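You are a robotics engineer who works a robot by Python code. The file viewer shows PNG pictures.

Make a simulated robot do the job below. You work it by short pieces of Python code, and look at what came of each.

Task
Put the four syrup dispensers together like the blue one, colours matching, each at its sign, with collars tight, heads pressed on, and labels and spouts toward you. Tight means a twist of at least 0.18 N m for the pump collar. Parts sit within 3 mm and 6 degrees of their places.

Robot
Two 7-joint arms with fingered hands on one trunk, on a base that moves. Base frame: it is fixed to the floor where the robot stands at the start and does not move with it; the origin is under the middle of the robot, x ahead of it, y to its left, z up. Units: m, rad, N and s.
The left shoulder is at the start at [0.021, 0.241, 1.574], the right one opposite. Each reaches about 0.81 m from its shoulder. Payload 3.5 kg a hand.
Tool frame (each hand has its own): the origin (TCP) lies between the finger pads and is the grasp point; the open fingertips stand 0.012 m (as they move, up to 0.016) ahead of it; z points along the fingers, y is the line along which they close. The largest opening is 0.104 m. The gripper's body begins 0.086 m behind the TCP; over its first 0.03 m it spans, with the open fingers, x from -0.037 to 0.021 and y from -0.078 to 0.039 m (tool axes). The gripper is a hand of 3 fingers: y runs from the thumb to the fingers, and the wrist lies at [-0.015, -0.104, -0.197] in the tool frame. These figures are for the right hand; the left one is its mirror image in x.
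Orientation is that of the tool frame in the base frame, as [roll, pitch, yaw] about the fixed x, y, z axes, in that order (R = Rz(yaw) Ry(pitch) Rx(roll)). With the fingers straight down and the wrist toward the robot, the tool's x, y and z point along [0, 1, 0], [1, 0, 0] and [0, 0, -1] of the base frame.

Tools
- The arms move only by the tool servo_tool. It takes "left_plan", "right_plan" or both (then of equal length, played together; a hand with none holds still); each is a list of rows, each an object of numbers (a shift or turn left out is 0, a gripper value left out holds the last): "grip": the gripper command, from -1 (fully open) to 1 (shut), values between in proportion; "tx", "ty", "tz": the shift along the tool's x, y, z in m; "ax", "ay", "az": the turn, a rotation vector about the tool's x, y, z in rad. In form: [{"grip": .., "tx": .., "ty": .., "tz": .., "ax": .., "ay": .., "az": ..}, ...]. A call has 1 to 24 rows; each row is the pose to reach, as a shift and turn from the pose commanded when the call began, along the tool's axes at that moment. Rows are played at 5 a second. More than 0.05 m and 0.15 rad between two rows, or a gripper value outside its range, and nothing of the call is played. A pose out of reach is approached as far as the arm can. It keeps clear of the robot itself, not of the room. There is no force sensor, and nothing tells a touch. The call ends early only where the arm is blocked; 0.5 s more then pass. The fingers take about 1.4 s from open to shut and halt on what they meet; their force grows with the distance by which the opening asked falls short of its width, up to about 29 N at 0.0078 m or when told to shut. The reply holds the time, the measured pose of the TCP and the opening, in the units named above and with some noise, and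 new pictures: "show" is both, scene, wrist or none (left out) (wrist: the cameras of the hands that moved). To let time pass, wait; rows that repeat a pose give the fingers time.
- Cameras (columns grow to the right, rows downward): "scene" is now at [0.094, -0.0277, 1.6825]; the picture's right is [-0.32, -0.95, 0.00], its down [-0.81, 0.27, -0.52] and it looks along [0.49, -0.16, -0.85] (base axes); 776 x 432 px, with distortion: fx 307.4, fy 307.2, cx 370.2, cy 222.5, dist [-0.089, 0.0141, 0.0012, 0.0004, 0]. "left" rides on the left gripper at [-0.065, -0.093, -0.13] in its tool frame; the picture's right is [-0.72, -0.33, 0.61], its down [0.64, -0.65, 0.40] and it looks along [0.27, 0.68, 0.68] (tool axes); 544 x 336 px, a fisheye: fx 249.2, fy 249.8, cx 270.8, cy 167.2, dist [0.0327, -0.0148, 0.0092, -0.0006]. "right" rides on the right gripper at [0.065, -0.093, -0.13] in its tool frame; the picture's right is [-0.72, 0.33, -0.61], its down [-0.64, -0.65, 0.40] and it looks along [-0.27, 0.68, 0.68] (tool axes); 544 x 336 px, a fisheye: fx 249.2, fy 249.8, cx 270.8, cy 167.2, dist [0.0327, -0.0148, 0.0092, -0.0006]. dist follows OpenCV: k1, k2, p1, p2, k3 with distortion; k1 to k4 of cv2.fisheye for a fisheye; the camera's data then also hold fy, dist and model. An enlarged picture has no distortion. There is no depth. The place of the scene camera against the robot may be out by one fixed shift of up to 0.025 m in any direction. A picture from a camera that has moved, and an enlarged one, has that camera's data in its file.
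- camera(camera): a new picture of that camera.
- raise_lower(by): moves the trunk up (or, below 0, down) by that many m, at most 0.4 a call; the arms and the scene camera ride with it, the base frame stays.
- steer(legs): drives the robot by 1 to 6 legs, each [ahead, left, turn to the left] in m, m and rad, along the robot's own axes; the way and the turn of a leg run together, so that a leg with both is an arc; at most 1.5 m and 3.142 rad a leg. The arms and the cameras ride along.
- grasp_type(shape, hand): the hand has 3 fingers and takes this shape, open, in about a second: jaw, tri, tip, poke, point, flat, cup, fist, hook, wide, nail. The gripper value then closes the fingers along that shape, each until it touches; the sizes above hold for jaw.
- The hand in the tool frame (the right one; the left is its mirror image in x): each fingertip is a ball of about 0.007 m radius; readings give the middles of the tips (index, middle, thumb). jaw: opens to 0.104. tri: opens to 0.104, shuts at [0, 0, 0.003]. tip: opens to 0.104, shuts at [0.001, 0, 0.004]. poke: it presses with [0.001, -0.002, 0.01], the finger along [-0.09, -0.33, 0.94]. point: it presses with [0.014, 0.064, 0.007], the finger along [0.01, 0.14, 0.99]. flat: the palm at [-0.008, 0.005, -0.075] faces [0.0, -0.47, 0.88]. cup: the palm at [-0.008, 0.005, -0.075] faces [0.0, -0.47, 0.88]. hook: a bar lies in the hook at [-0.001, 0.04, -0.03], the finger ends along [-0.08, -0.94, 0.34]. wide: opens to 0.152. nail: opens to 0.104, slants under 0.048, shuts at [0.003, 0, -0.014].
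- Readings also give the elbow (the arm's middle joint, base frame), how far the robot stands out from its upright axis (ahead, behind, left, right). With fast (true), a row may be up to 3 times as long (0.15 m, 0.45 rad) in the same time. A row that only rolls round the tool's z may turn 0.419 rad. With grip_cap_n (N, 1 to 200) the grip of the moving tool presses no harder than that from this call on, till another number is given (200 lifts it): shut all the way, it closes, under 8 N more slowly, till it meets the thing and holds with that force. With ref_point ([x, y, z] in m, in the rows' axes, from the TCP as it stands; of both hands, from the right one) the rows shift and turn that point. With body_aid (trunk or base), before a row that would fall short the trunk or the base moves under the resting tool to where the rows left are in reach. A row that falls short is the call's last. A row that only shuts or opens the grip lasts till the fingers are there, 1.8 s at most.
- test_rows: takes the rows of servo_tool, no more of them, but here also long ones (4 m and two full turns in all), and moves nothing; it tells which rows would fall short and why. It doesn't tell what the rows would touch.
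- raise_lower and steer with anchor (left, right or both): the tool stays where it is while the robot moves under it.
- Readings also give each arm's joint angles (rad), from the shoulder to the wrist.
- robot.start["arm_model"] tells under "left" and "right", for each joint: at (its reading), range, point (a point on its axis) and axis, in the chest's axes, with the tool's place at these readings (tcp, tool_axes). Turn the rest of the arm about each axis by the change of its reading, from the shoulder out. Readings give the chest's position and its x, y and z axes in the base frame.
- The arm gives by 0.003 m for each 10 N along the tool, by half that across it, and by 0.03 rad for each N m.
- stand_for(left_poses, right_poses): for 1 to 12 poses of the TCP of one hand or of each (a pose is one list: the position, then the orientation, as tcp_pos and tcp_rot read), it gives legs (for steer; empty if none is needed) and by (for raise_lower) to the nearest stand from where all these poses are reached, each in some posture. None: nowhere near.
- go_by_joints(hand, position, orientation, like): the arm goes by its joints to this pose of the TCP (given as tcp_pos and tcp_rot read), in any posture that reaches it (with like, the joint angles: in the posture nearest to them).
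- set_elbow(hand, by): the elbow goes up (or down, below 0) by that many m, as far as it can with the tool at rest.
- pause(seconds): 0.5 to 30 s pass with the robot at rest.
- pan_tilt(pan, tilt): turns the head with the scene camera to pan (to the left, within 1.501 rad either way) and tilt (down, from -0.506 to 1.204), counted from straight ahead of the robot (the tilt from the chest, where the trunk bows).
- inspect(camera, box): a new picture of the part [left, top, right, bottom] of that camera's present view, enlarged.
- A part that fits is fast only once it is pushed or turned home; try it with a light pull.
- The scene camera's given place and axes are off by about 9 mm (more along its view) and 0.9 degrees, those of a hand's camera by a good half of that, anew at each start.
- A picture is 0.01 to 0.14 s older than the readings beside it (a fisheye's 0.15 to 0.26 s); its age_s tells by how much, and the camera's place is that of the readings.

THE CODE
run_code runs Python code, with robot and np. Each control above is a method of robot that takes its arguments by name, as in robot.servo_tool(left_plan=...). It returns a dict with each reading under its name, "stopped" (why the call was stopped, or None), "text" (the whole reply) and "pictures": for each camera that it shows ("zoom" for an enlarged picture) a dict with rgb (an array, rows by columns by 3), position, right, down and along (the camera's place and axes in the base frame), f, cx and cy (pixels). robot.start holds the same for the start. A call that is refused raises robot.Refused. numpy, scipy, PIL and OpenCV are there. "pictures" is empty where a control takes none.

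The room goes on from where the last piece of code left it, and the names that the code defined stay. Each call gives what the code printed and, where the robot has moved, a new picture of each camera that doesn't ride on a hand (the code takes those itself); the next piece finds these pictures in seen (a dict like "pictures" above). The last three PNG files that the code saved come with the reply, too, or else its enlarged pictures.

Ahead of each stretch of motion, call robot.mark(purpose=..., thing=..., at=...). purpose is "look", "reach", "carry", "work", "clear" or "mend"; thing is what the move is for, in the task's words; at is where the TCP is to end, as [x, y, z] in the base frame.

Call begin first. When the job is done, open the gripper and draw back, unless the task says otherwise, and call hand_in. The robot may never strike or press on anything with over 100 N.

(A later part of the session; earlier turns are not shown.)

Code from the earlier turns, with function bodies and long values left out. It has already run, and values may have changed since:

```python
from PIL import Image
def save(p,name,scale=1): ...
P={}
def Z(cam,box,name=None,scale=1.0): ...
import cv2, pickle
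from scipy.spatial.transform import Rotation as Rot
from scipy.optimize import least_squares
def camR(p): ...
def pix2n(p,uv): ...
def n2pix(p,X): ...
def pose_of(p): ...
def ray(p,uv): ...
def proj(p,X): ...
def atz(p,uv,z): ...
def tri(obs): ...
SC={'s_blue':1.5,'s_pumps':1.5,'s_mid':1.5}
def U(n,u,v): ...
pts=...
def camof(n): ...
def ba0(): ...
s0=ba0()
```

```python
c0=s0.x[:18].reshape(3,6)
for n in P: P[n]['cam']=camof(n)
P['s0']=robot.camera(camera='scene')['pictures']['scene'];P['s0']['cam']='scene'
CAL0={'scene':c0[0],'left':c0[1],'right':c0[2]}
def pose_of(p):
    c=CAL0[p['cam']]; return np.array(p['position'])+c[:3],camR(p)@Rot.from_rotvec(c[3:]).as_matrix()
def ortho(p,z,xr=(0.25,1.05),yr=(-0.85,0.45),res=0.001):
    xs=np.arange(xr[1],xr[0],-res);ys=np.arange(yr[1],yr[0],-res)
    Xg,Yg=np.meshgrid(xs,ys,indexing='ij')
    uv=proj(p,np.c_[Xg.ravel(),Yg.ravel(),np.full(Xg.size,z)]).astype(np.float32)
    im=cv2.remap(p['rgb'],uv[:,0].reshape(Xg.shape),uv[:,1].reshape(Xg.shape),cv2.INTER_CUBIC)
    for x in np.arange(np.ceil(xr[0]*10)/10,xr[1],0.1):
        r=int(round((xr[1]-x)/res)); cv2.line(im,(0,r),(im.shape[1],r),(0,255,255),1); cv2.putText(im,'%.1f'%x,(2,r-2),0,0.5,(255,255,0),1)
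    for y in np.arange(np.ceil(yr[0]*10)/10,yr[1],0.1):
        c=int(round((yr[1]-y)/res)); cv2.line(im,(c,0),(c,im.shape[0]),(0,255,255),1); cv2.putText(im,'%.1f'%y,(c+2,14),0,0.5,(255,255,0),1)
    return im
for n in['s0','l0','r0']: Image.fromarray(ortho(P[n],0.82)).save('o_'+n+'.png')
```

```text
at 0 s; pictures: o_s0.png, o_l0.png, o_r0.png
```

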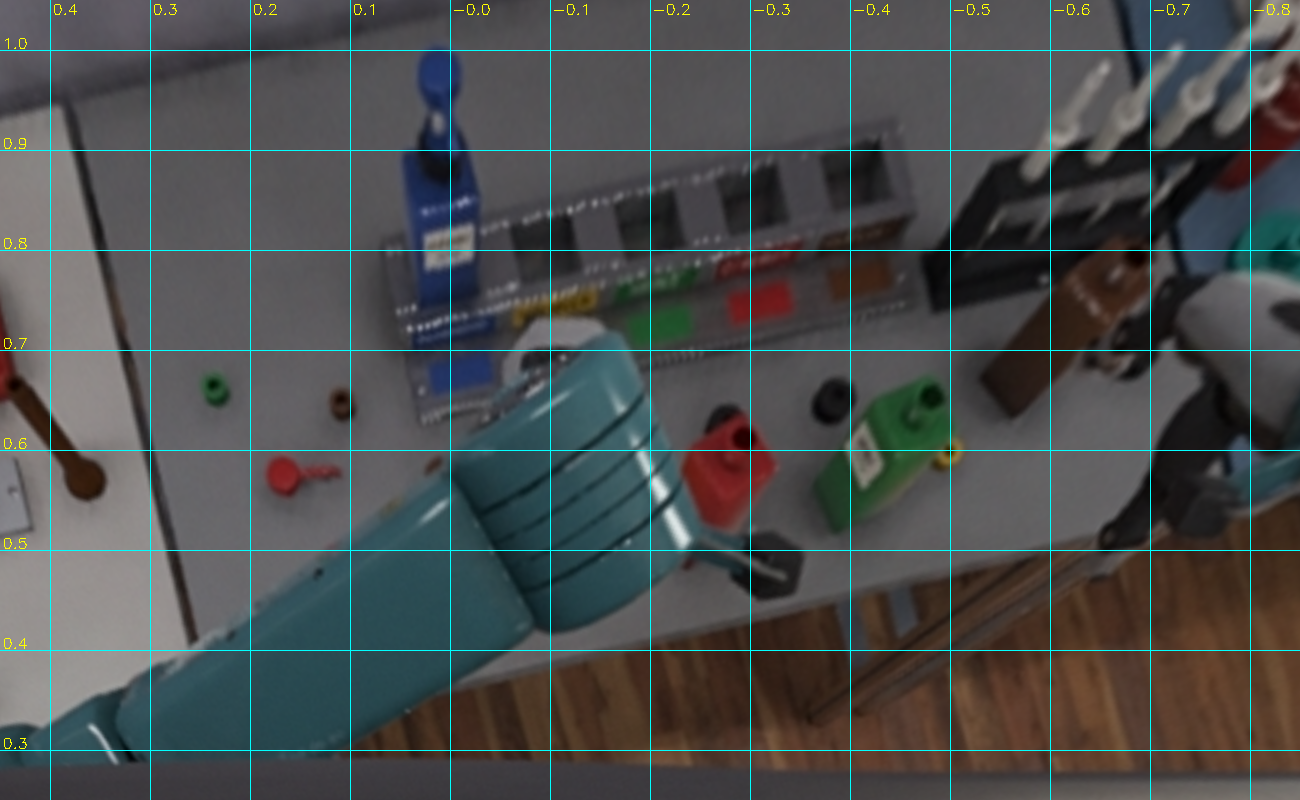

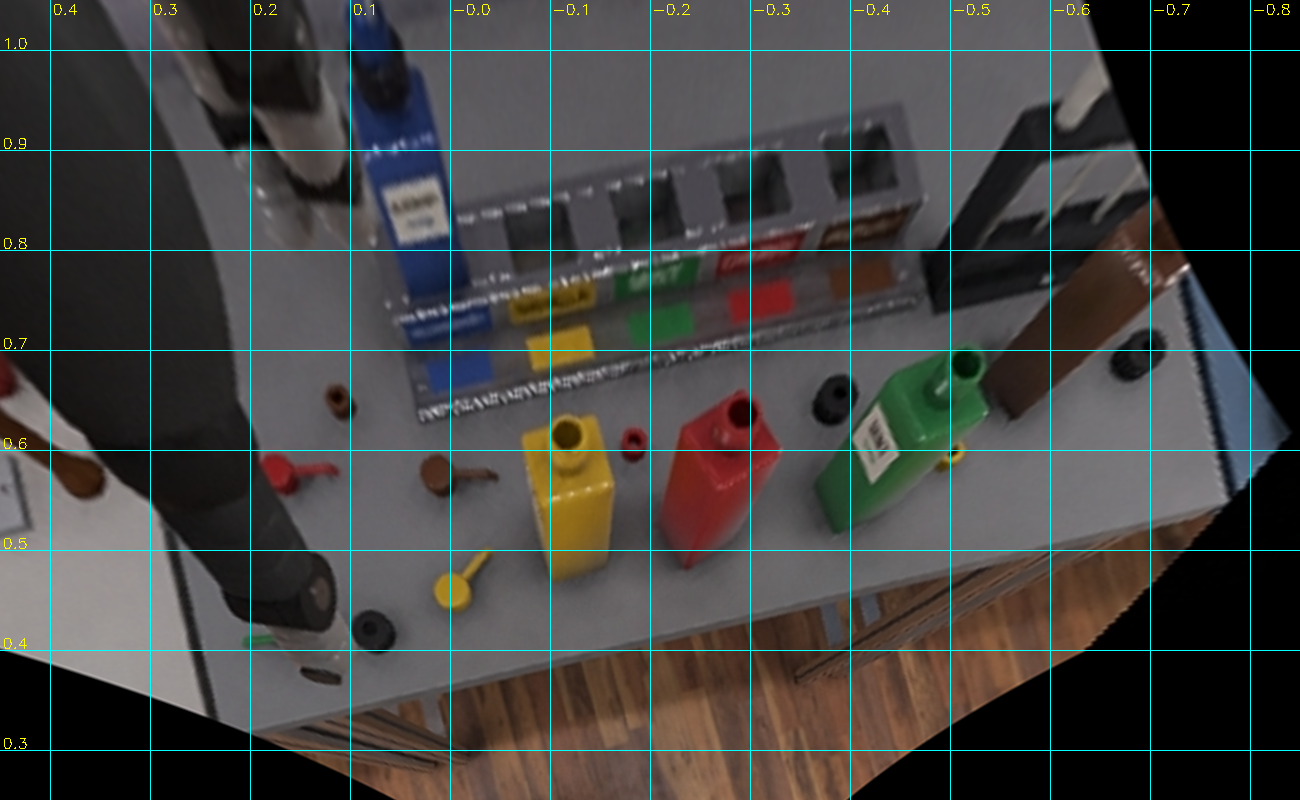

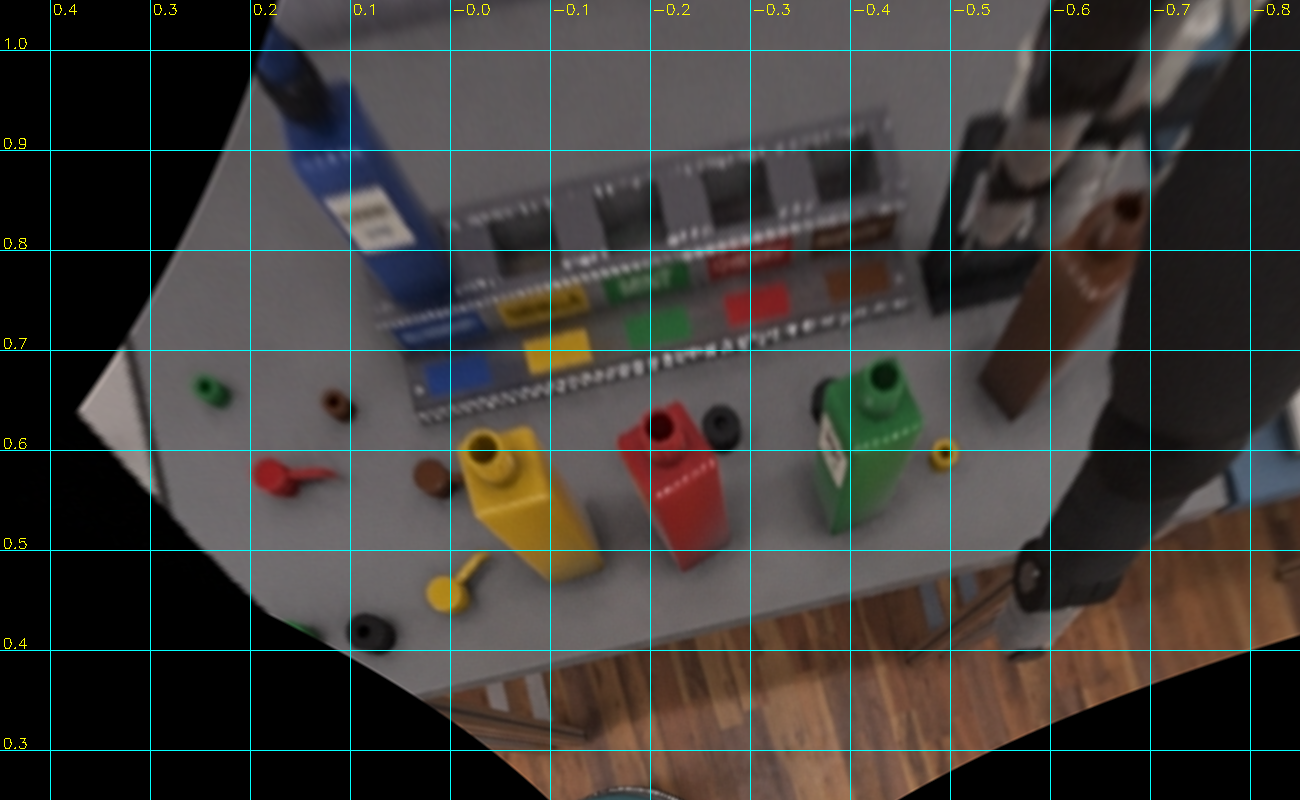

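```python
AM=robot.start['arm_model']
TH=0.23
eu=np.array([np.cos(TH),np.sin(TH),0]);ev=np.array([-np.sin(TH),np.cos(TH),0]);ez=np.array([0,0,1.])
def W(u,v,z): return u*eu+v*ev+z*ez
def UV(X): X=np.array(X);return np.array([X@eu,X@ev,X@ez]).T
def Rdown(a):
    # a: heading of tool y (thumb->fingers) relative to the table's depth direction
    h=TH+a
    y=np.array([np.cos(h),np.sin(h),0]);z=np.array([0,0,-1.]);return np.array([np.cross(y,z),y,z]).T
def rpy(R): return Rot.from_matrix(R).as_euler('xyz')
def Rof(r): return Rot.from_euler('xyz',r).as_matrix()
def rodr(a,t):
    K=np.array([[0,-a[2],a[1]],[a[2],0,-a[0]],[-a[1],a[0],0]]);return np.eye(3)+np.sin(t)*K+(1-np.cos(t))*K@K
ARM={}
for h in AM:
    m=AM[h];ax=np.array(m['axis']);ax/=np.linalg.norm(ax,axis=1)[:,None]
    ARM[h]=dict(at=np.array(m['at']),rng=np.array(m['range']),pt=np.array(m['point']),ax=ax,tcp=np.array(m['tcp']),R=Rot.from_matrix(np.array(m['tool_axes']).T).as_matrix())
def fk(h,q,full=False):
    m=ARM[h];R=np.eye(3);t=np.zeros(3);ps=[];as_=[]
    for i in range(7):
        p=R@m['pt'][i]+t;a=R@m['ax'][i];ps.append(p);as_.append(a)
        Ri=rodr(a,q[i]-m['at'][i]);R=Ri@R;t=Ri@(t-p)+p
    X=R@m['tcp']+t;Rt=R@m['R']
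    if full: return X,Rt,np.array(ps),np.array(as_)
    return X,Rt
def ik(h,X,R,q0,it=60,mar=0.05):
    q=np.array(q0,float);lo,hi=ARM[h]['rng'].T;mid=(lo+hi)/2;hw=(hi-lo)/2
    for k in range(it):
        x,Rt,ps,as_=fk(h,q,True)
        e=np.r_[X-x,0.3*Rot.from_matrix(R@Rt.T).as_rotvec()]
        J=np.r_[np.cross(as_,x-ps).T,0.3*as_.T]
        if np.linalg.norm(e)<2e-4 and k>8: break
        n=np.linalg.norm(e); e=e*min(1,0.08/max(n,1e-9))
        fr=np.ones(7)
        for _ in range(3):
            Jf=J*fr;Ji=Jf.T@np.linalg.inv(Jf@Jf.T+2e-5*np.eye(6))
            g=-((q-mid)/hw)**5*0.15*fr
            dq=Ji@e+(np.eye(7)-Ji@Jf)@g
            bad=((q+dq<lo+mar)&(dq<0))|((q+dq>hi-mar)&(dq>0))
            if not (bad&(fr>0)).any(): break
            fr[bad]=0
        q=np.clip(q+dq*min(1,0.3/max(abs(dq).max(),1e-9)),lo+mar,hi-mar)
    x,Rt=fk(h,q)
    return q,np.linalg.norm(X-x)+0.3*np.linalg.norm(Rot.from_matrix(R@Rt.T).as_rotvec())
def pose(X,R): return list(map(float,X))+list(map(float,rpy(R)))
print(rpy(Rdown(-TH)))
L=[pose(W(0.73,-0.266,0.97),Rdown(-0.5)),pose(W(0.73,-0.572,1.04),Rdown(-0.5)),pose(W(0.69,0.077,0.83),Rdown(0)),pose(W(0.433,0.053,0.83),Rdown(0))]
Rr=[pose(W(0.73,-0.266,0.97),Rdown(0.5)),pose(W(0.73,-0.572,0.97),Rdown(0)),pose(W(0.65,-0.82,1.15),Rdown(0)),pose(W(0.462,-0.614,0.83),Rdown(0))]
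print(robot.stand_for(left_poses=L,right_poses=Rr))
```

```text
[3.1416 0.     1.5708]
{'stopped': None, 'text': 'legs: [[0.3, -0.225, 0.0]]\nby: -0.3', 'legs': [[0.3, -0.225, 0.0]], 'by': -0.3, 'pictures': {}}
at 0 s; pictures: scene
```

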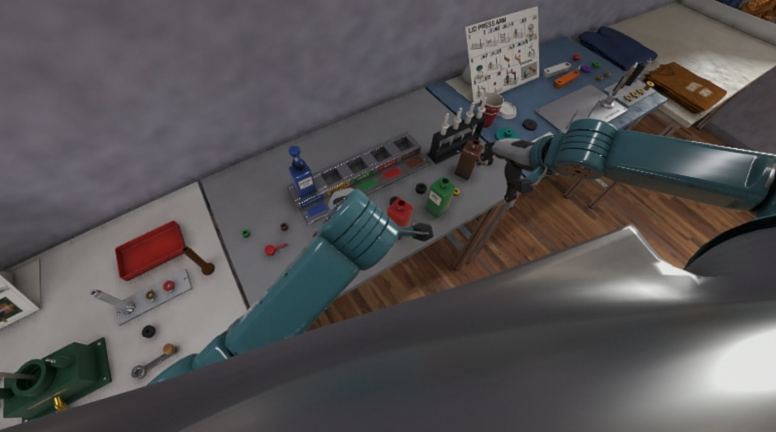

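```python
Q0={'left':np.array([0.4,0.5,-0.6,1.5,0.2,-1.0,0.3]),'right':np.array([0.4,0.5,-0.6,1.5,0.2,-1.0,0.3])}
def yawrange(h,Xw,st,step=np.radians(10)):
    C=W(*st);Rc=Rot.from_euler('z',TH).as_matrix()
    X=Rc.T@(Xw-C); best=None
    sg=1 if h=='right' else -1
    for a0 in [0,0.5*sg,-0.5*sg,1.0*sg]:
        q,e=ik(h,X,Rc.T@Rdown(a0),ARM[h]['at'],120)
        if e<1e-3: best=(a0,q);break
    if best is None: return None
    out=[]
    for s in(-1,1):
        a,q=best
        while abs(a)<3.3:
            q2,e=ik(h,X,Rc.T@Rdown(a+s*step),q,25)
            if e>1e-3: break
            a+=s*step;q=q2
        out.append(int(round(np.degrees(a))))
    return out
places={'V':(0.73,-0.266,0.97),'H':(0.73,-0.572,0.97),'Vhi':(0.73,-0.266,1.16),'Hhi':(0.73,-0.572,1.16),'p4':(0.65,-0.82,1.13),'rG':(0.69,0.077,0.83),'hG':(0.433,0.053,0.835),'rY':(0.462,-0.614,0.83),'bR':(0.445,-0.354,0.93),'c4':(0.517,-0.819,0.83)}
import time
for st in [(0.15,-0.37,1.30),(0.15,-0.37,1.2),(0.20,-0.37,1.35),(0.20,-0.37,1.27)]:
    print(st)
    for h in['left','right']:
        print('  ',h,{k:yawrange(h,W(*v),st) for k,v in places.items() if not(h=='left' and k in('p4','c4')) and not(h=='right' and k in('rG','hG'))})
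```

```text
(0.15, -0.37, 1.3)
   left {'V': [-80, 70], 'H': None, 'Vhi': [-90, 80], 'Hhi': None, 'rG': [-30, 90], 'hG': [-190, 130], 'rY': [-77, -47], 'bR': [-190, 40]}
   right {'V': [9, 49], 'H': [-90, 80], 'Vhi': [0, 60], 'Hhi': [-90, 90], 'p4': [-140, 80], 'rY': [-110, 190], 'bR': [-40, 190], 'c4': [-190, 150]}
(0.15, -0.37, 1.2)
   left {'V': [-90, 80], 'H': None, 'Vhi': [-80, 0], 'Hhi': None, 'rG': [-50, 110], 'hG': [-190, 110], 'rY': [-107, -37], 'bR': [-190, 10]}
   right {'V': [0, 60], 'H': [-100, 90], 'Vhi': [9, 39], 'Hhi': [-80, 80], 'p4': [-130, 70], 'rY': [-90, 190], 'bR': [-50, 190], 'c4': [-140, 180]}
(0.2, -0.37, 1.35)
   left {'V': [-100, 90], 'H': None, 'Vhi': [-120, 100], 'Hhi': None, 'rG': [-30, 100], 'hG': [-190, 190], 'rY': [-77, -57], 'bR': [-190, 60]}
   right {'V': [-10, 70], 'H': [-110, 100], 'Vhi': [-20, 90], 'Hhi': [-120, 120], 'p4': [-160, 120], 'rY': [-130, 190], 'bR': [-50, 190], 'c4': [-190, 190]}
(0.2, -0.37, 1.27)
   left {'V': [-110, 60], 'H': None, 'Vhi': [-119, 101], 'Hhi': None, 'rG': [-60, 120], 'hG': [-30, 120], 'rY': [-107, -37], 'bR': [-190, 40]}
   right {'V': [-20, 80], 'H': [-120, 110], 'Vhi': [-20, 80], 'Hhi': [-110, 110], 'p4': [-150, 110], 'rY': [-110, 190], 'bR': [-30, 190], 'c4': [-140, 180]}
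at 0 s; pictures: none, as the robot has not moved
```

```python
def Z(cam,box,name=None,scale=2.0):
    p=robot.inspect(camera=cam, box=[float(b) for b in box])['pictures']['zoom'];p['cam']=cam
    if name:
        P[name]=p; SC[name]=scale; save(p,name+'.png',scale)
    return p
im=Image.fromarray(P['l0']['rgb']).crop((340,200,544,336)).resize((1020,680),Image.LANCZOS);im.save('a.png')
im=Image.fromarray(P['r0']['rgb']).crop((0,170,204,336)).resize((1020,830),Image.LANCZOS);im.save('b.png')
for z in(0.2,0.3,0.4): print(z,atz(P['l0'],(450,293),z),atz(P['r0'],(55,290),z),atz(P['r0'],(10,223),z))
```

```text
0.2 [ 0.2017 -0.1298  0.2   ] [ 0.1473 -0.1983  0.2   ] [0.2194 0.1086 0.2   ]
0.3 [ 0.2057 -0.1302  0.3   ] [ 0.159  -0.2088  0.3   ] [0.2246 0.0705 0.3   ]
0.4 [ 0.2096 -0.1306  0.4   ] [ 0.1707 -0.2192  0.4   ] [0.2298 0.0324 0.4   ]
at 0 s; pictures: a.png, b.png
```

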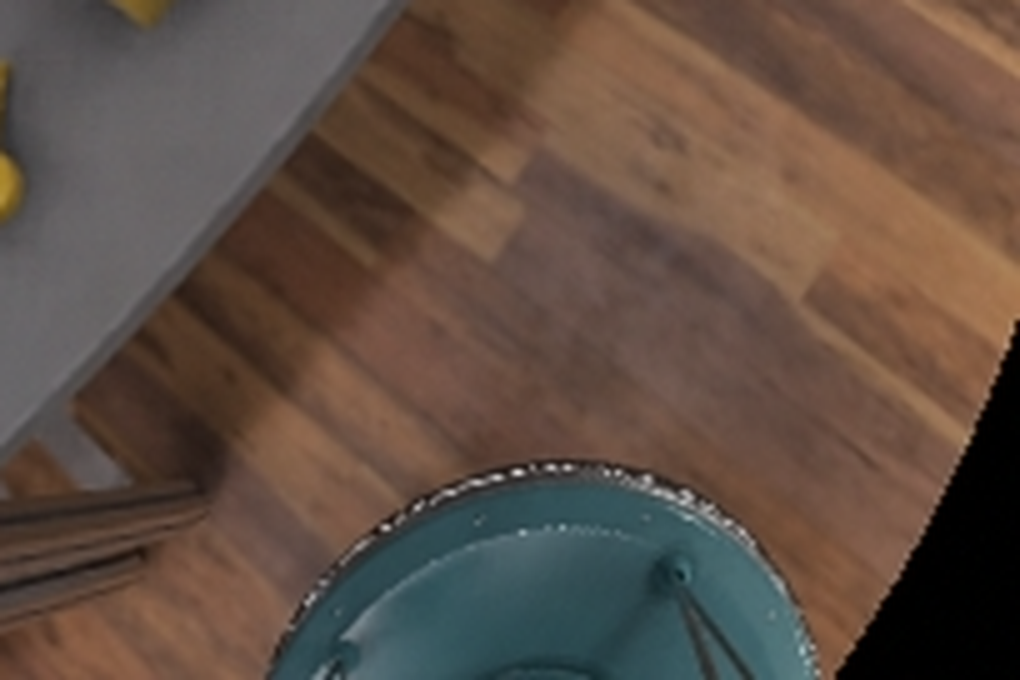

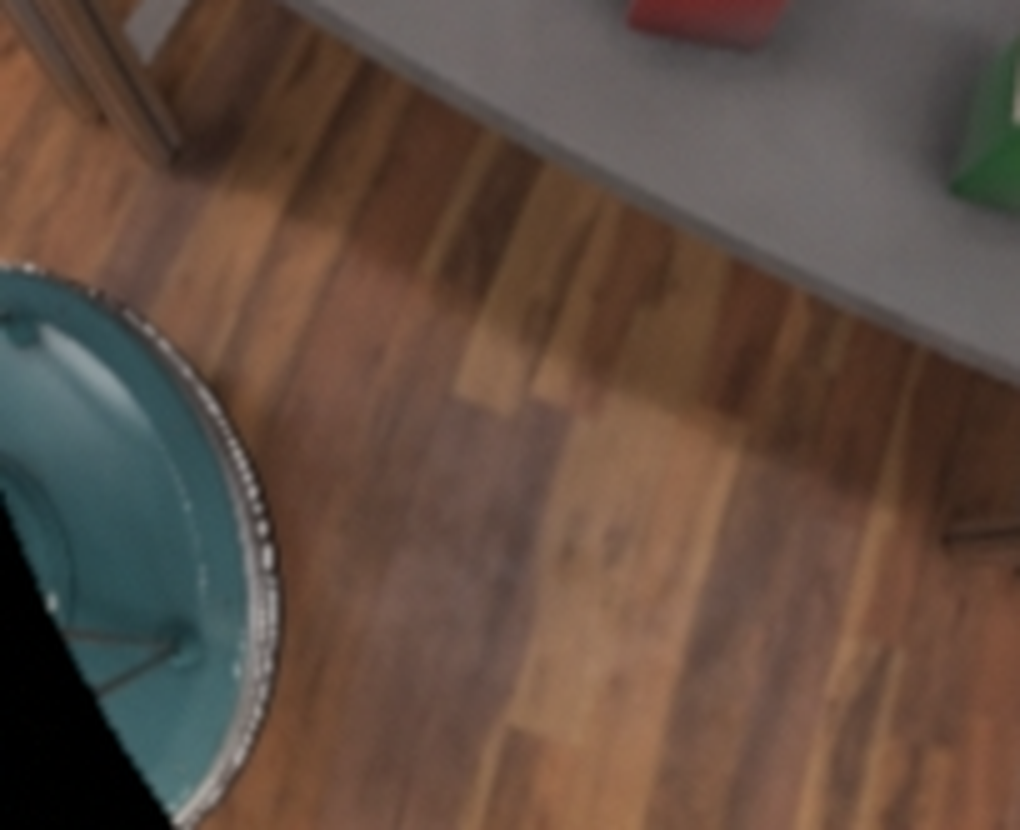

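```python
RAW={'scene':P['s0'],'left':P['l0'],'right':P['r0']}
def fresh(*cams):
    for c in cams:
        p=robot.camera(camera=c)['pictures'][c];p['cam']=c;RAW[c]=p
def look(cam,X,half,name=None,scale=2.0,show=True):
    p=RAW[cam];X=np.array(X,float);o,R=pose_of(p);d=X-o;dist=np.linalg.norm(d);d/=dist
    if d@R[:,2]<0.3: return None
    a=np.cross(d,R[:,1]);a/=np.linalg.norm(a);b=np.cross(d,a)
    uv=proj(p,np.array([X+half*(np.cos(t)*a+np.sin(t)*b) for t in np.linspace(0,6.28,12)]))
    H,Wd=p['rgb'].shape[:2];c=proj(p,X)[0]
    if not(0<c[0]<Wd and 0<c[1]<H): return None
    box=[max(0,uv[:,0].min()),max(0,uv[:,1].min()),min(Wd,uv[:,0].max()),min(H,uv[:,1].max())]
    try: z=robot.inspect(camera=cam, box=[float(b) for b in box])['pictures']['zoom']
    except robot.Refused as e:
        print('refused',e);return None
    z['cam']=cam;z['grp']=p.get('grp');z['tcp']=p.get('tcp')
    if name:
        P[name]=z;SC[name]=scale
        if show: save(z,name+'.png',scale)
    return z
for c in RAW: RAW[c]['grp']='g0'
t=time.time()
z=look('scene',W(0.73,-0.164,0.99),0.07,'s0_blue'); print(z['f'],z['rgb'].shape,time.time()-t)
z=look('scene',W(0.65,-0.74,0.97),0.10,'s0_pumps'); print(z['f'])
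z=look('left',W(0.73,-0.164,0.99),0.07,'l0_blue'); print(z['f'])
z=look('right',W(0.73,-0.164,0.99),0.07,'r0_blue',show=False); print(z['f'])
```

```text
2851.3 (436, 776, 3) 1.2349185943603516
2179.4
2029.4
1436.0
at 0 s; pictures: s0_blue.png, s0_pumps.png, l0_blue.png
```

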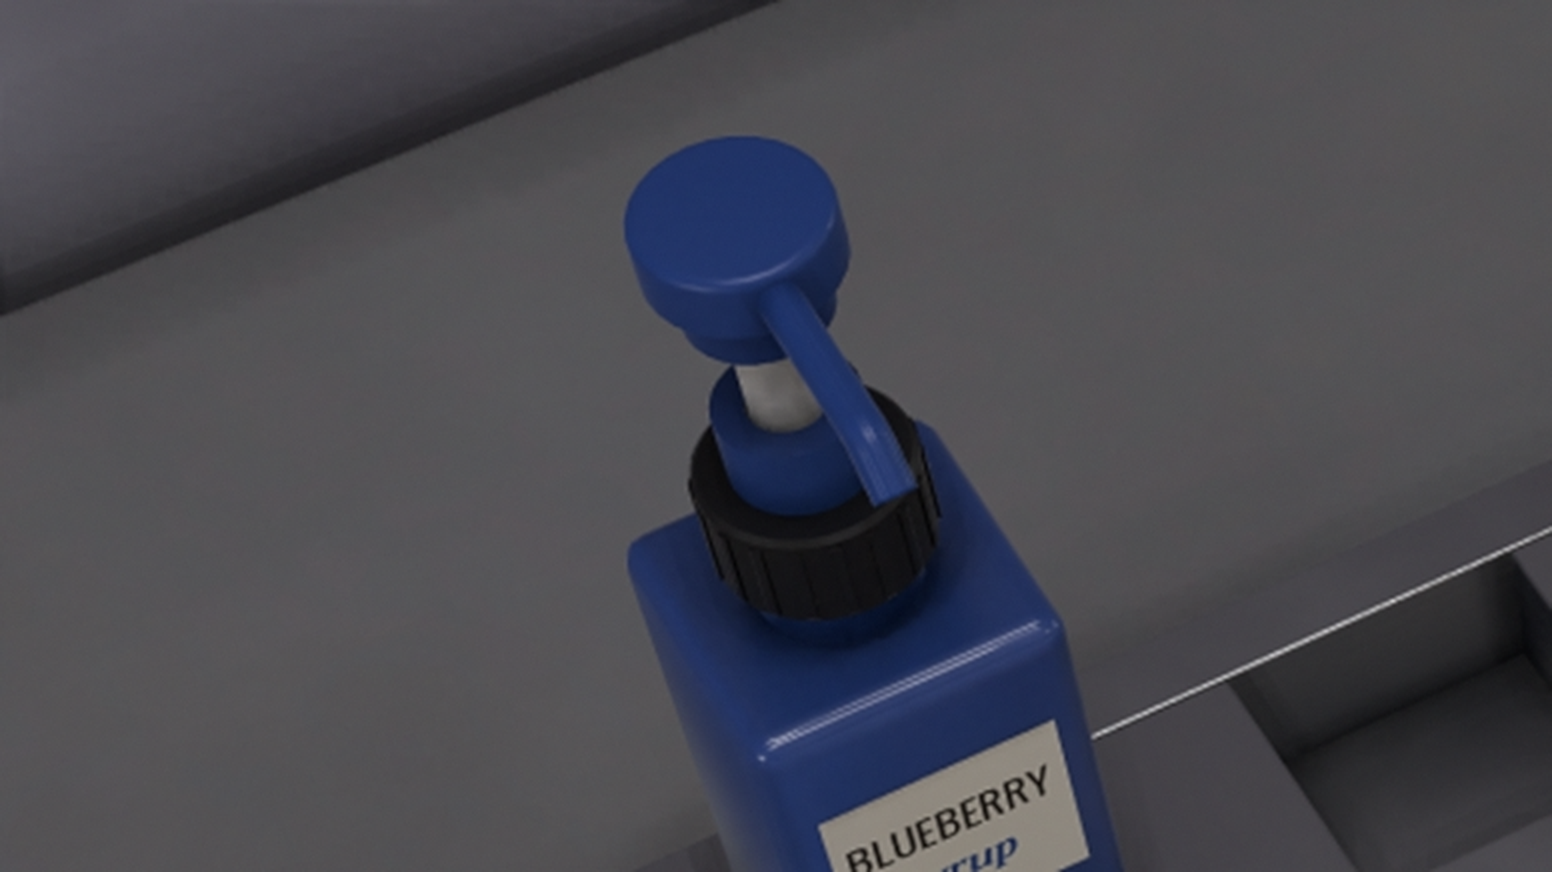

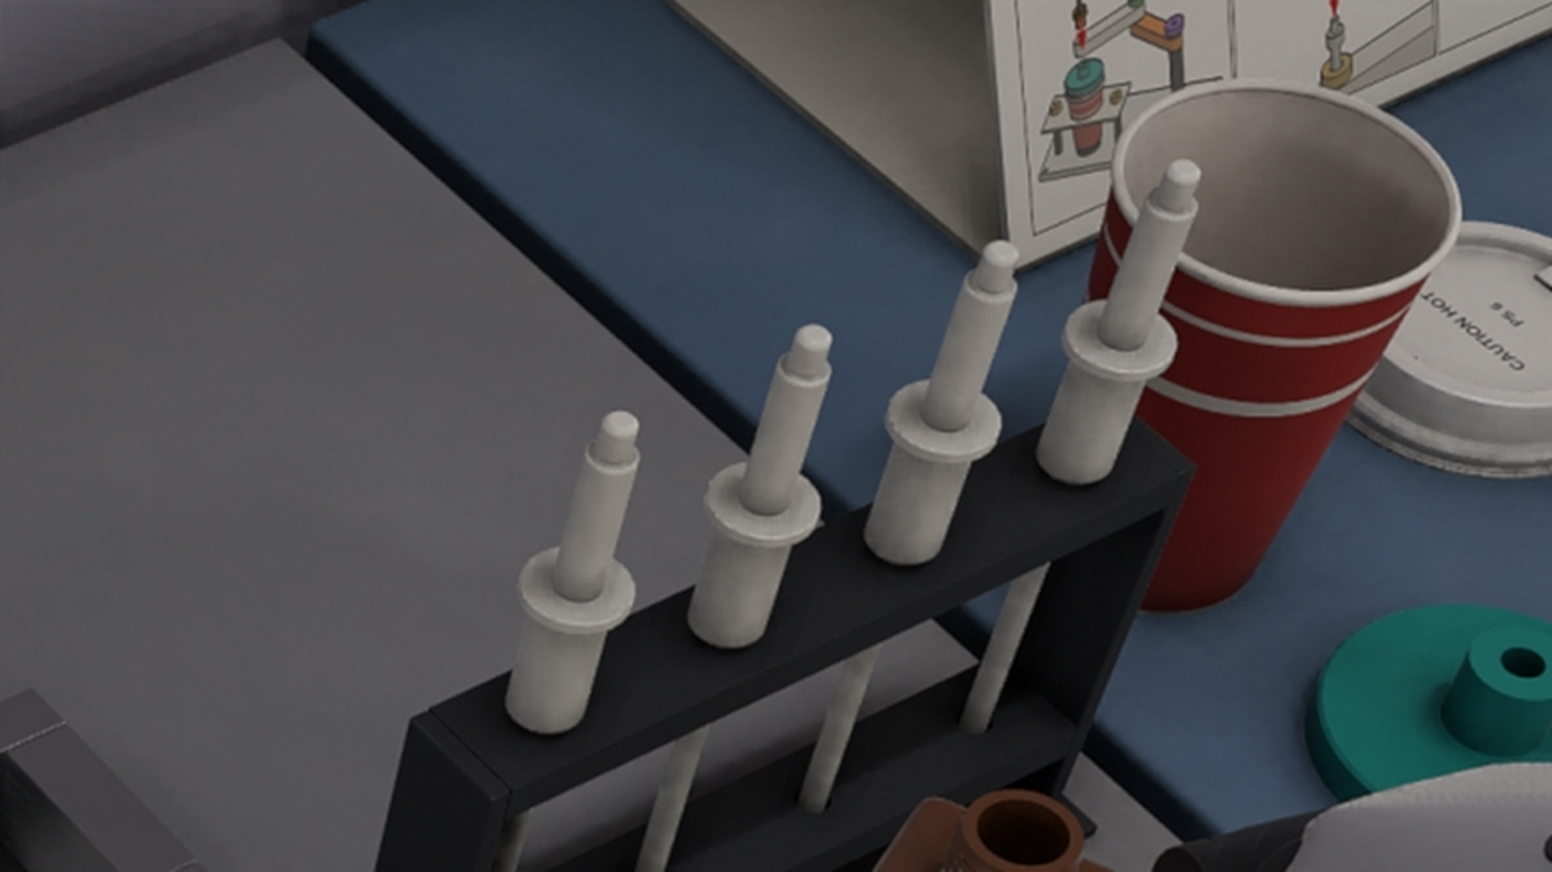

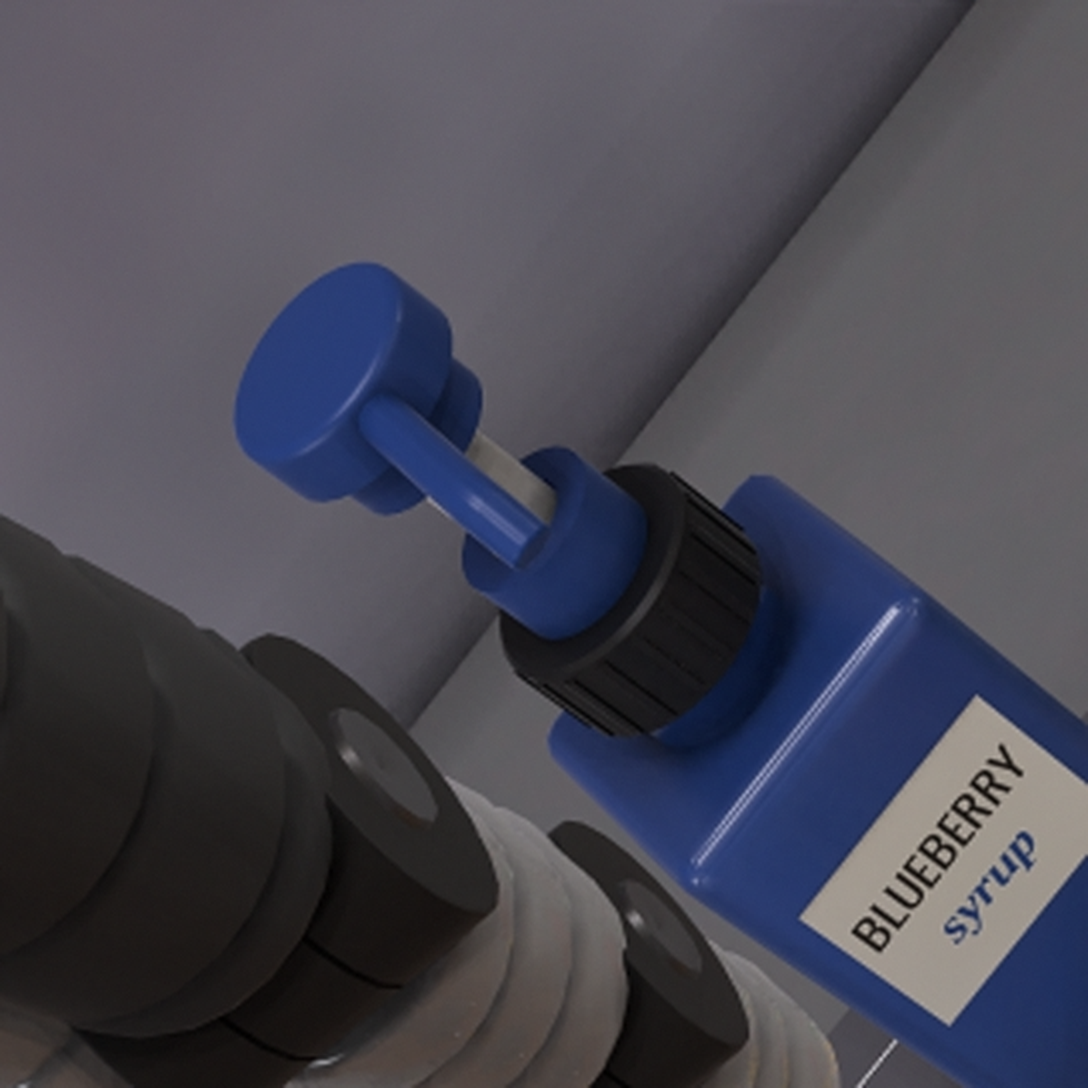

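```python
from scipy.ndimage import map_coordinates, gaussian_filter1d
sg=[tri([U('l_blue',*a),U('r_rack1',*b)])[0] for a,b in zip([(611,803),(803,578),(845,617),(663,841)],[(359,371),(580,515),(569,557),(356,420)])]
print(UV(sg))
nm=list(pts);X0=dict(zip(nm,s0.x[18:].reshape(-1,3)))
for k in nm: print(k,UV(X0[k]),end='; ')
FEAT={}
for i in range(5):
    d=-0.102*i*ev
    FEAT['patch%d'%i]=np.array([X0[k] for k in('blue_bl','blue_br','blue_fr','blue_fl')])+d
    FEAT['sign%d'%i]=np.array(sg)+d
FEAT['label0']=np.array([X0[k] for k in('lab_tl','lab_tr','lab_br','lab_bl')])
def samp(img,uv):
    return np.stack([map_coordinates(img[...,c].astype(float),[uv[...,1],uv[...,0]],order=1,mode='nearest') for c in range(3)],-1)
def quadfit(p,name,dbg=None):
    Xq=FEAT[name];q=proj(p,Xq);img=p['rgb'];H,Wd=img.shape[:2]
    if q.min()<4 or q[:,0].max()>Wd-5 or q[:,1].max()>H-5: return None
    # colour score
    f=img.astype(float)+8;ch=f/f.sum(-1,keepdims=True)
    if name[:5]=='label': sc=(f[...,0]+f[...,1])/2;sc=sc/np.percentile(sc,90)
    else:
        i=int(name[-1]);dirs=[(-.6,-.2,.8),(.6,.25,-.8),(-.6,.8,-.2),(.8,-.42,-.38),(.75,-.1,-.65)][i]
        d=np.array(dirs);d-=d.mean();sc=(f-f.mean(-1,keepdims=True))@d
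    sc=cv2.GaussianBlur(sc,(0,0),1.0)
    def prof(q,rg):
        out=[];c=q.mean(0)
        for k in range(4):
            a,b=q[k],q[(k+1)%4];t=np.linspace(.12,.88,24)[:,None];m=a+(b-a)*t;n=np.array([b[1]-a[1],a[0]-b[0]]);n/=np.linalg.norm(n)
            if n@(a-c)<0:n=-n
            s=np.arange(-rg,rg+.01,.25);uv=m[:,None]+s[None,:,None]*n
            g=-gaussian_filter1d(map_coordinates(sc,[uv[...,1],uv[...,0]],order=1,mode='nearest'),4,axis=1,order=1)*4
            out.append((m,n,s,g))
        return out
    # coarse shift
    gy,gx=np.gradient(cv2.GaussianBlur(sc,(0,0),2.0));rg=int(0.007*p['f']/np.linalg.norm(Xq.mean(0)-p['position']))+4
    sh=np.stack(np.meshgrid(np.arange(-rg,rg+1,1.5),np.arange(-rg,rg+1,1.5)),-1).reshape(-1,2);tot=np.zeros(len(sh))
    for m,n,s,g in prof(q,1):
        uv=m[None]+sh[:,None];G=-(gx*n[0]+gy*n[1]);tot+=np.sqrt(np.maximum(map_coordinates(G,[uv[...,1],uv[...,0]],order=1),0)).mean(1)
    q=q+sh[tot.argmax()]
    for rg in(7,3):
        L=[];qual=[];amp=[]
        for m,n,s,g in prof(q,rg):
            j=np.clip(g.argmax(1),1,len(s)-2);r=np.arange(len(j));y0,y1,y2=g[r,j-1],g[r,j],g[r,j+1]
            off=s[j]+.25*np.clip(.5*(y0-y2)/np.minimum(y0-2*y1+y2,-1e-9),-1,1);e=m+off[:,None]*n
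            vx,vy,x0,y0_=cv2.fitLine(e.astype(np.float32),cv2.DIST_HUBER,0.3,.01,.01).ravel();nn=np.array([-vy,vx]);L.append((nn,nn@[x0,y0_]))
            qual.append(np.percentile(abs(e@nn-L[-1][1]),85));amp.append(np.percentile(y1,15))
        try:q=np.array([np.linalg.solve([L[k-1][0],L[k][0]],[L[k-1][1],L[k][1]]) for k in range(4)])
        except Exception: return None
    dev=q-proj(p,Xq);dev=np.abs(dev-dev.mean(0)).max()
    ok=max(qual)<0.7 and min(amp)>0.3*max(amp) and min(amp)>(0.02 if name[:5]=='label' else 1.0) and dev<0.002*p['f']/np.linalg.norm(Xq.mean(0)-p['position'])+1
    if dbg is not None:
        im=img.copy();cv2.polylines(im,[(q*16).astype(np.int32)],True,(0,255,0) if ok else(255,0,0),1,cv2.LINE_AA,4);cv2.putText(im,name,(10,40),0,1.2,(255,255,0),2);dbg.append(cv2.resize(im,(int(im.shape[1]*260/im.shape[0]),260),interpolation=cv2.INTER_AREA))
    return q if ok else None
OBS=[]
def meta(p): return {k:v for k,v in p.items() if k!='rgb'}
def collect(cam,names=None,dbg=None):
    got=[]
    for n in names or FEAT:
        Xq=FEAT[n];c=Xq.mean(0);uv=proj(RAW[cam],Xq);H,Wd=RAW[cam]['rgb'].shape[:2]
        if uv.min()<2 or uv[:,0].max()>Wd-2 or uv[:,1].max()>H-2: continue
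        nrm=np.cross(Xq[3]-Xq[0],Xq[1]-Xq[0]);nrm/=np.linalg.norm(nrm);d=RAW[cam]['position']-c
        if nrm@d/np.linalg.norm(d)<0.25: continue
        z=look(cam,c,0.055)
        if z is None: continue
        q=quadfit(z,n,dbg)
        if q is not None:
            got.append(n)
            for k in range(4): OBS.append((n+'_%d'%k,meta(z),q[k]))
    return got
def sheet(ims,name,w=1560):
    rows=[];cur=[];x=0
    for im in ims:
        if x+im.shape[1]>w: rows.append(cur);cur=[];x=0
        cur.append(im);x+=im.shape[1]
    rows.append(cur);out=np.zeros((sum(max(i.shape[0] for i in r) for r in rows),w,3),np.uint8);y=0
    for r in rows:
        x=0
        for im in r: out[y:y+im.shape[0],x:x+im.shape[1]]=im;x+=im.shape[1]
        y+=max(i.shape[0] for i in r)
    Image.fromarray(out).save(name)
dbg=[]
for c in RAW: print(c,collect(c,dbg=dbg))
sheet(dbg,'dbg.png')
```

```text
[[ 0.6822 -0.1238  0.8524]
 [ 0.6798 -0.2067  0.854 ]
 [ 0.6818 -0.2061  0.8286]
 [ 0.6843 -0.1229  0.8256]]
screwL [ 0.6455 -0.123   0.8251]; screwR [ 0.6448 -0.6129  0.8241]; mouthG [ 0.4438 -0.5122  0.9746]; mouthR [ 0.4453 -0.354   0.9746]; mouthY [ 0.4582 -0.2329  0.9746]; mouthB [ 0.5183 -0.7017  0.9746]; ringY [ 0.4626 -0.6138  0.8315]; ringB [ 0.6474 -0.043   0.831 ]; blue_fl [ 0.6372 -0.1336  0.8236]; blue_fr [ 0.6376 -0.1955  0.8236]; blue_br [ 0.6664 -0.1953  0.8236]; blue_bl [ 0.6671 -0.1333  0.8236]; red_fl [ 0.6371 -0.4393  0.8236]; red_fr [ 0.6374 -0.5013  0.8236]; red_br [ 0.6666 -0.5012  0.8236]; red_bl [ 0.6664 -0.4393  0.8236]; lab_tl [ 0.7012 -0.1426  0.9353]; lab_tr [ 0.7    -0.1865  0.9365]; lab_br [ 0.7015 -0.1864  0.8977]; lab_bl [ 0.7012 -0.1424  0.8978]; mint_tl [ 0.4607 -0.4802  0.9301]; mint_br [ 0.4181 -0.4876  0.8927]; pV_fl [ 0.7016 -0.2359  0.8536]; pV_fr [ 0.7013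 -0.2971  0.8536]; pV_br [ 0.7596 -0.2964  0.8537]; pV_bl [ 0.7593 -0.2363  0.8536]; pH_fl [ 0.7023 -0.5415  0.8536]; pH_fr [ 0.701  -0.6028  0.8536]; pH_br [ 0.7602 -0.603   0.8537]; pH_bl [ 0.7591 -0.5424  0.8536]; headBlue [ 0.73   -0.1649  1.0417]; scene ['patch0', 'sign0', 'patch2', 'sign2', 'patch3', 'sign3', 'patch4', 'sign4', 'label0']
left ['patch0', 'sign0', 'patch1', 'sign1', 'patch2', 'sign2', 'patch3', 'sign3', 'patch4', 'label0']
right ['patch0', 'sign0', 'patch1', 'sign1', 'patch2', 'sign2', 'patch3', 'sign3', 'patch4', 'sign4', 'label0']
at 0 s; pictures: none, as the robot has not moved
```

View /workdir/runs/start0/dbg.png

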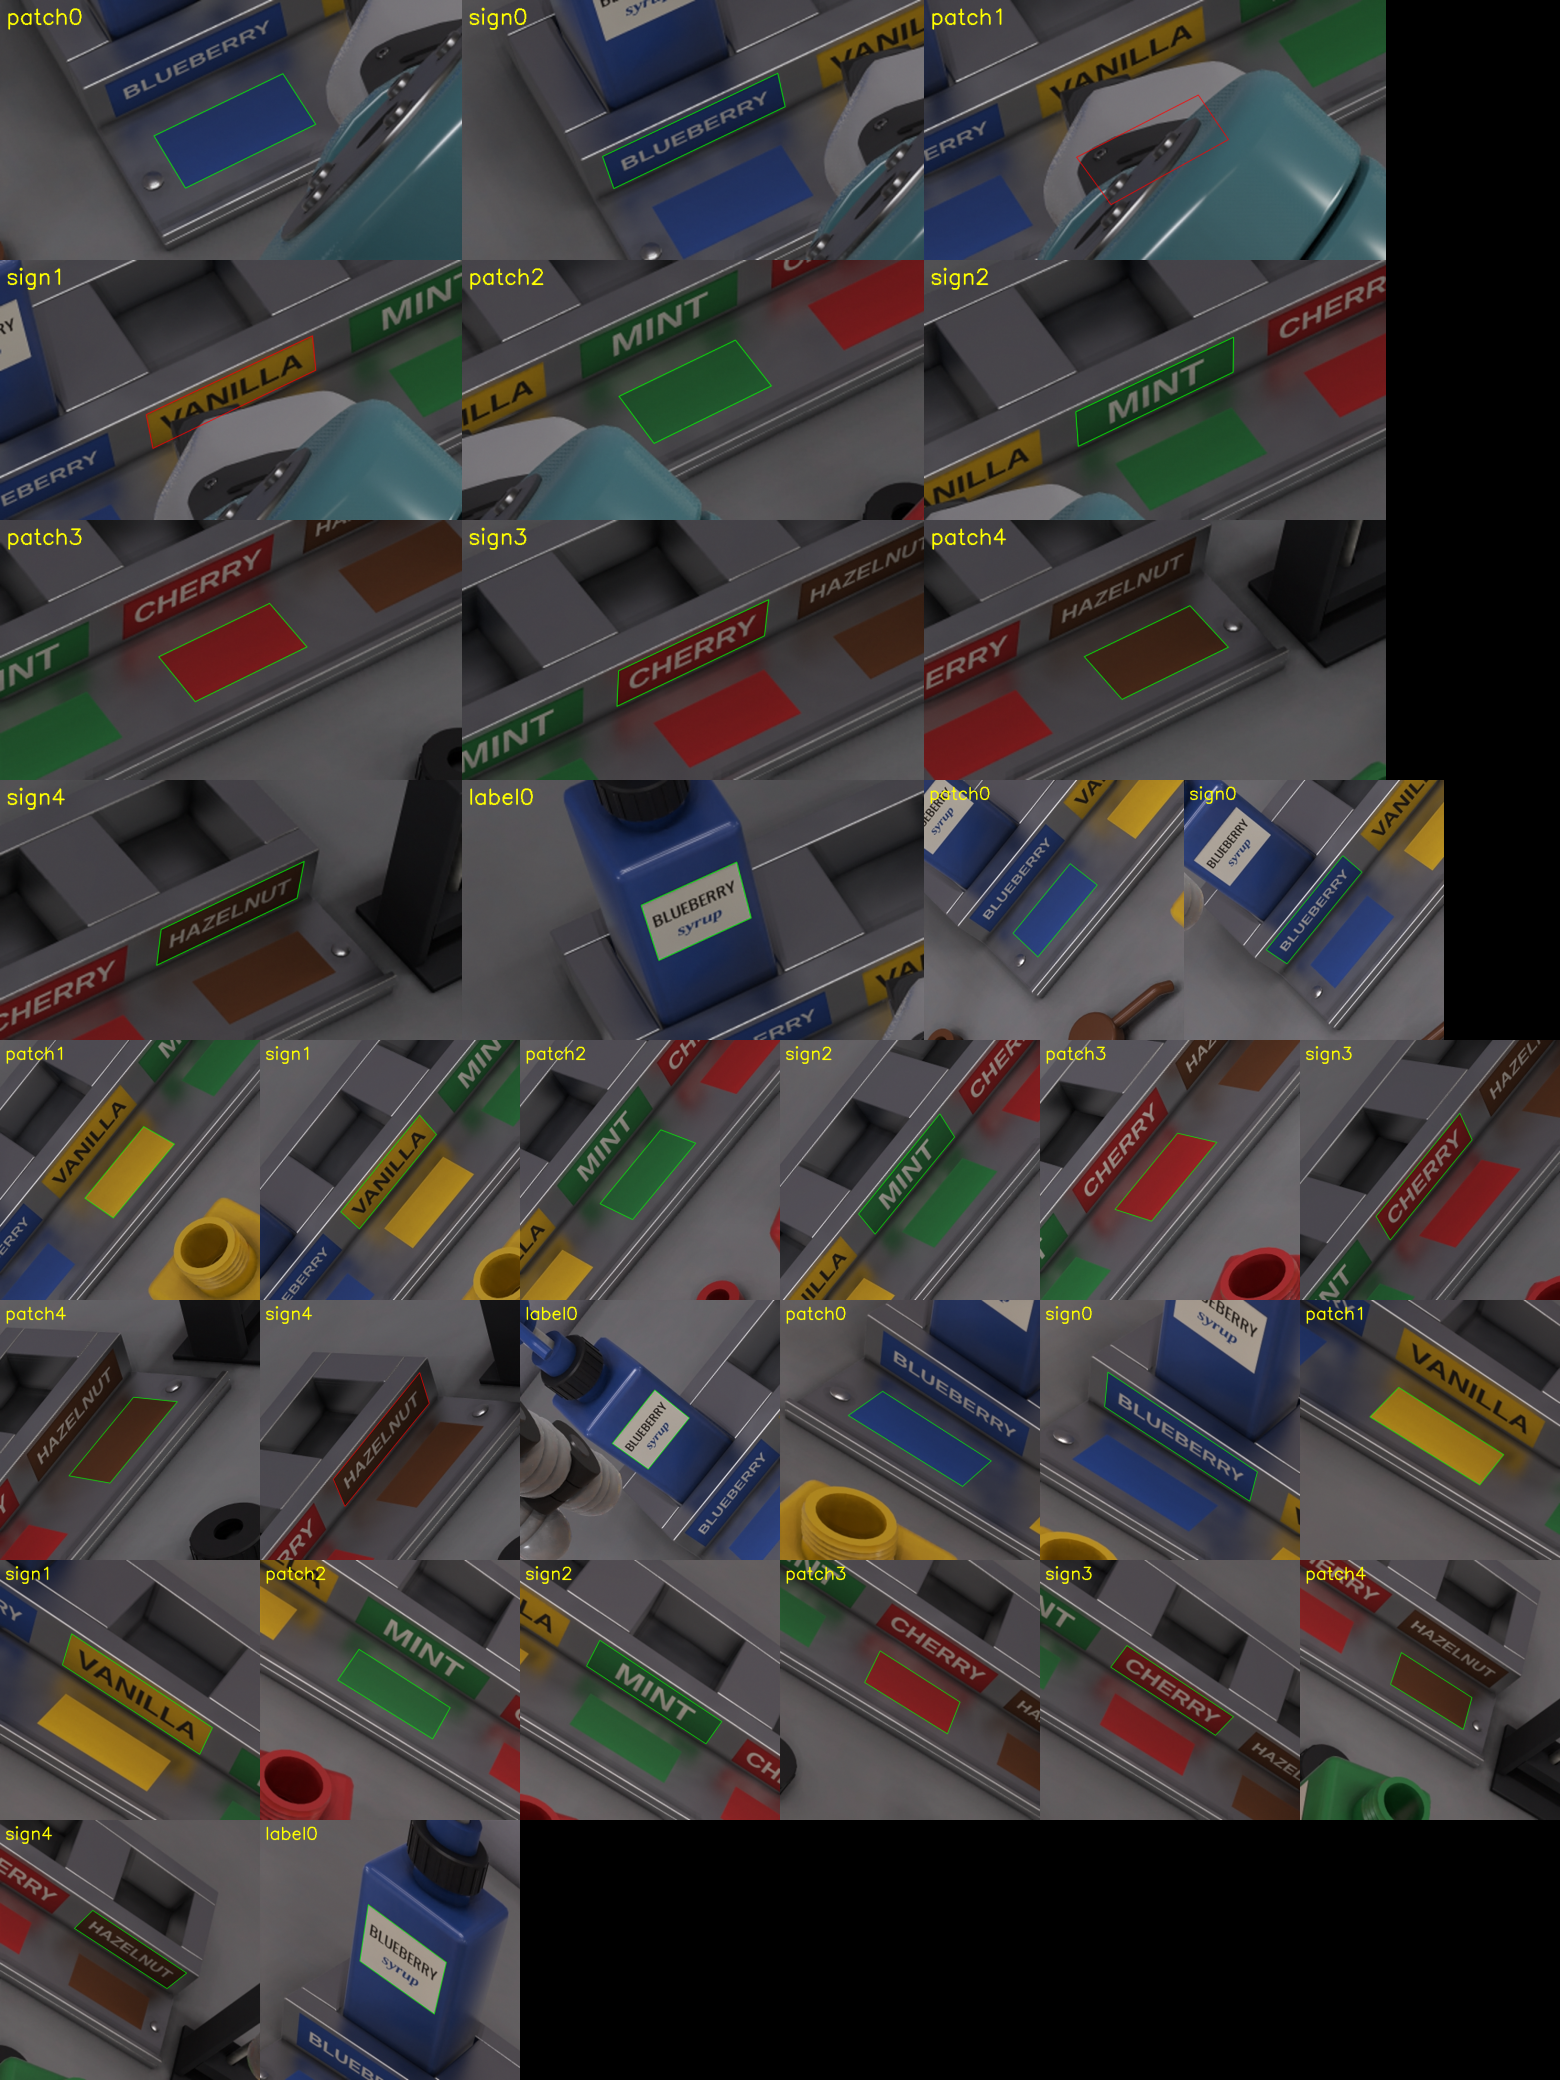

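```python
tgt=W(0.21,-0.39,0)[:2]-np.array([0.0003,-0.0007]);th=TH
V=np.array([[np.sin(th)/th,-(1-np.cos(th))/th],[(1-np.cos(th))/th,np.sin(th)/th]])
leg=np.linalg.solve(V,tgt);print(leg)
Rz=Rot.from_euler('z',th).as_matrix()
robot.mark(purpose='reach',thing='syrup bottles and rack',at=list(map(float,W(0.21,-0.39,0)+Rz@np.array(robot.start['left_tcp_pos']))))
S=robot.steer(legs=[[float(leg[0]),float(leg[1]),th]]);print(S['text'])
print(UV(S['chest position']))
```

```text
[ 0.2537 -0.3634]
clock: 3.7
left_tcp_pos: [0.6322, -0.3232, 1.1925]
left_tcp_rot: [-3.141, -0.001, 1.793]
left_opening: 0.1034
left_shape: jaw
left_fingertips: [[-0.0066, 0.0579, 0.0029], [0.011, 0.0586, 0.0041], [0.0, -0.0587, 0.0023]]
left_joint angles: [0.396, -0.047, -1.14, 1.798, -0.251, -1.731, 1.086]
left_elbow: [0.3869, -0.1035, 1.3001]
right_tcp_pos: [0.7307, -0.6257, 1.1803]
right_tcp_rot: [-3.141, -0.002, 1.794]
right_opening: 0.1034
right_shape: jaw
right_fingertips: [[0.0051, 0.0573, 0.0033], [-0.0108, 0.0593, 0.0044], [0.001, -0.0592, 0.0018]]
right_joint angles: [-0.072, 1.3, -0.463, 2.053, 0.534, -0.773, 0.911]
right_elbow: [0.4399, -0.8401, 1.4797]
trunk travel left (down, up): [-0.668, 0.086]
robot x, y, heading: [0.2874, -0.335, 0.219]
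stands out: [0.446, 0.24, 0.299, 0.601]
chest position: [0.2878, -0.3348, 1.5738]
chest axes: [[0.9756, 0.2196, -0.0019], [-0.2196, 0.9756, 0.0006], [0.002, -0.0002, 1.0]]
head pan, tilt: [-0.321, 1.025]
[ 0.2039 -0.3916  1.5738]
at 4 s; pictures: scene
```

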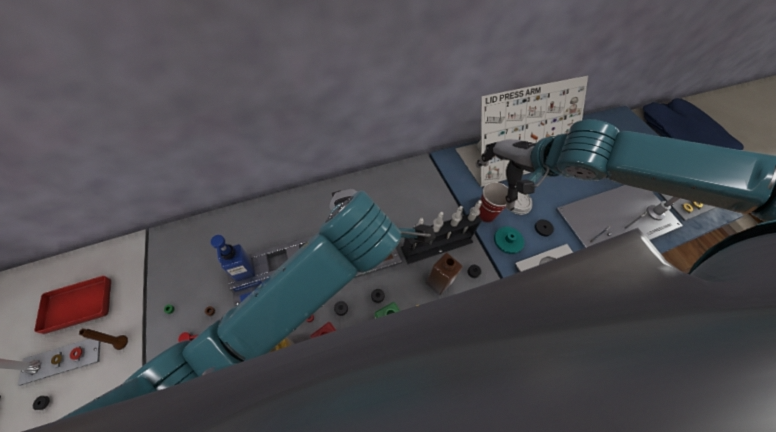

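```python
GN=[0]
def fresh(*cams):
    GN[0]+=1
    global S
    for c in cams:
        r=robot.camera(camera=c);p=r['pictures'][c];p['cam']=c;p['grp']='g%d'%GN[0];RAW[c]=p
        if c!='scene': p['tcp']=(np.array(S[c+'_tcp_pos']),Rof(S[c+'_tcp_rot']))
    return r
r=fresh('scene','left','right');print(r.keys(),r['text'])
for c in RAW: print(c,collect(c)); P[c[0]+'1']=RAW[c]
save(RAW['left'],'l1.png',2);save(RAW['right'],'r1.png',2)
```

```text
dict_keys(['stopped', 'text', 'taken', 'pictures']) taken
scene []
left []
right []
at 4 s; pictures: l1.png, r1.png
```

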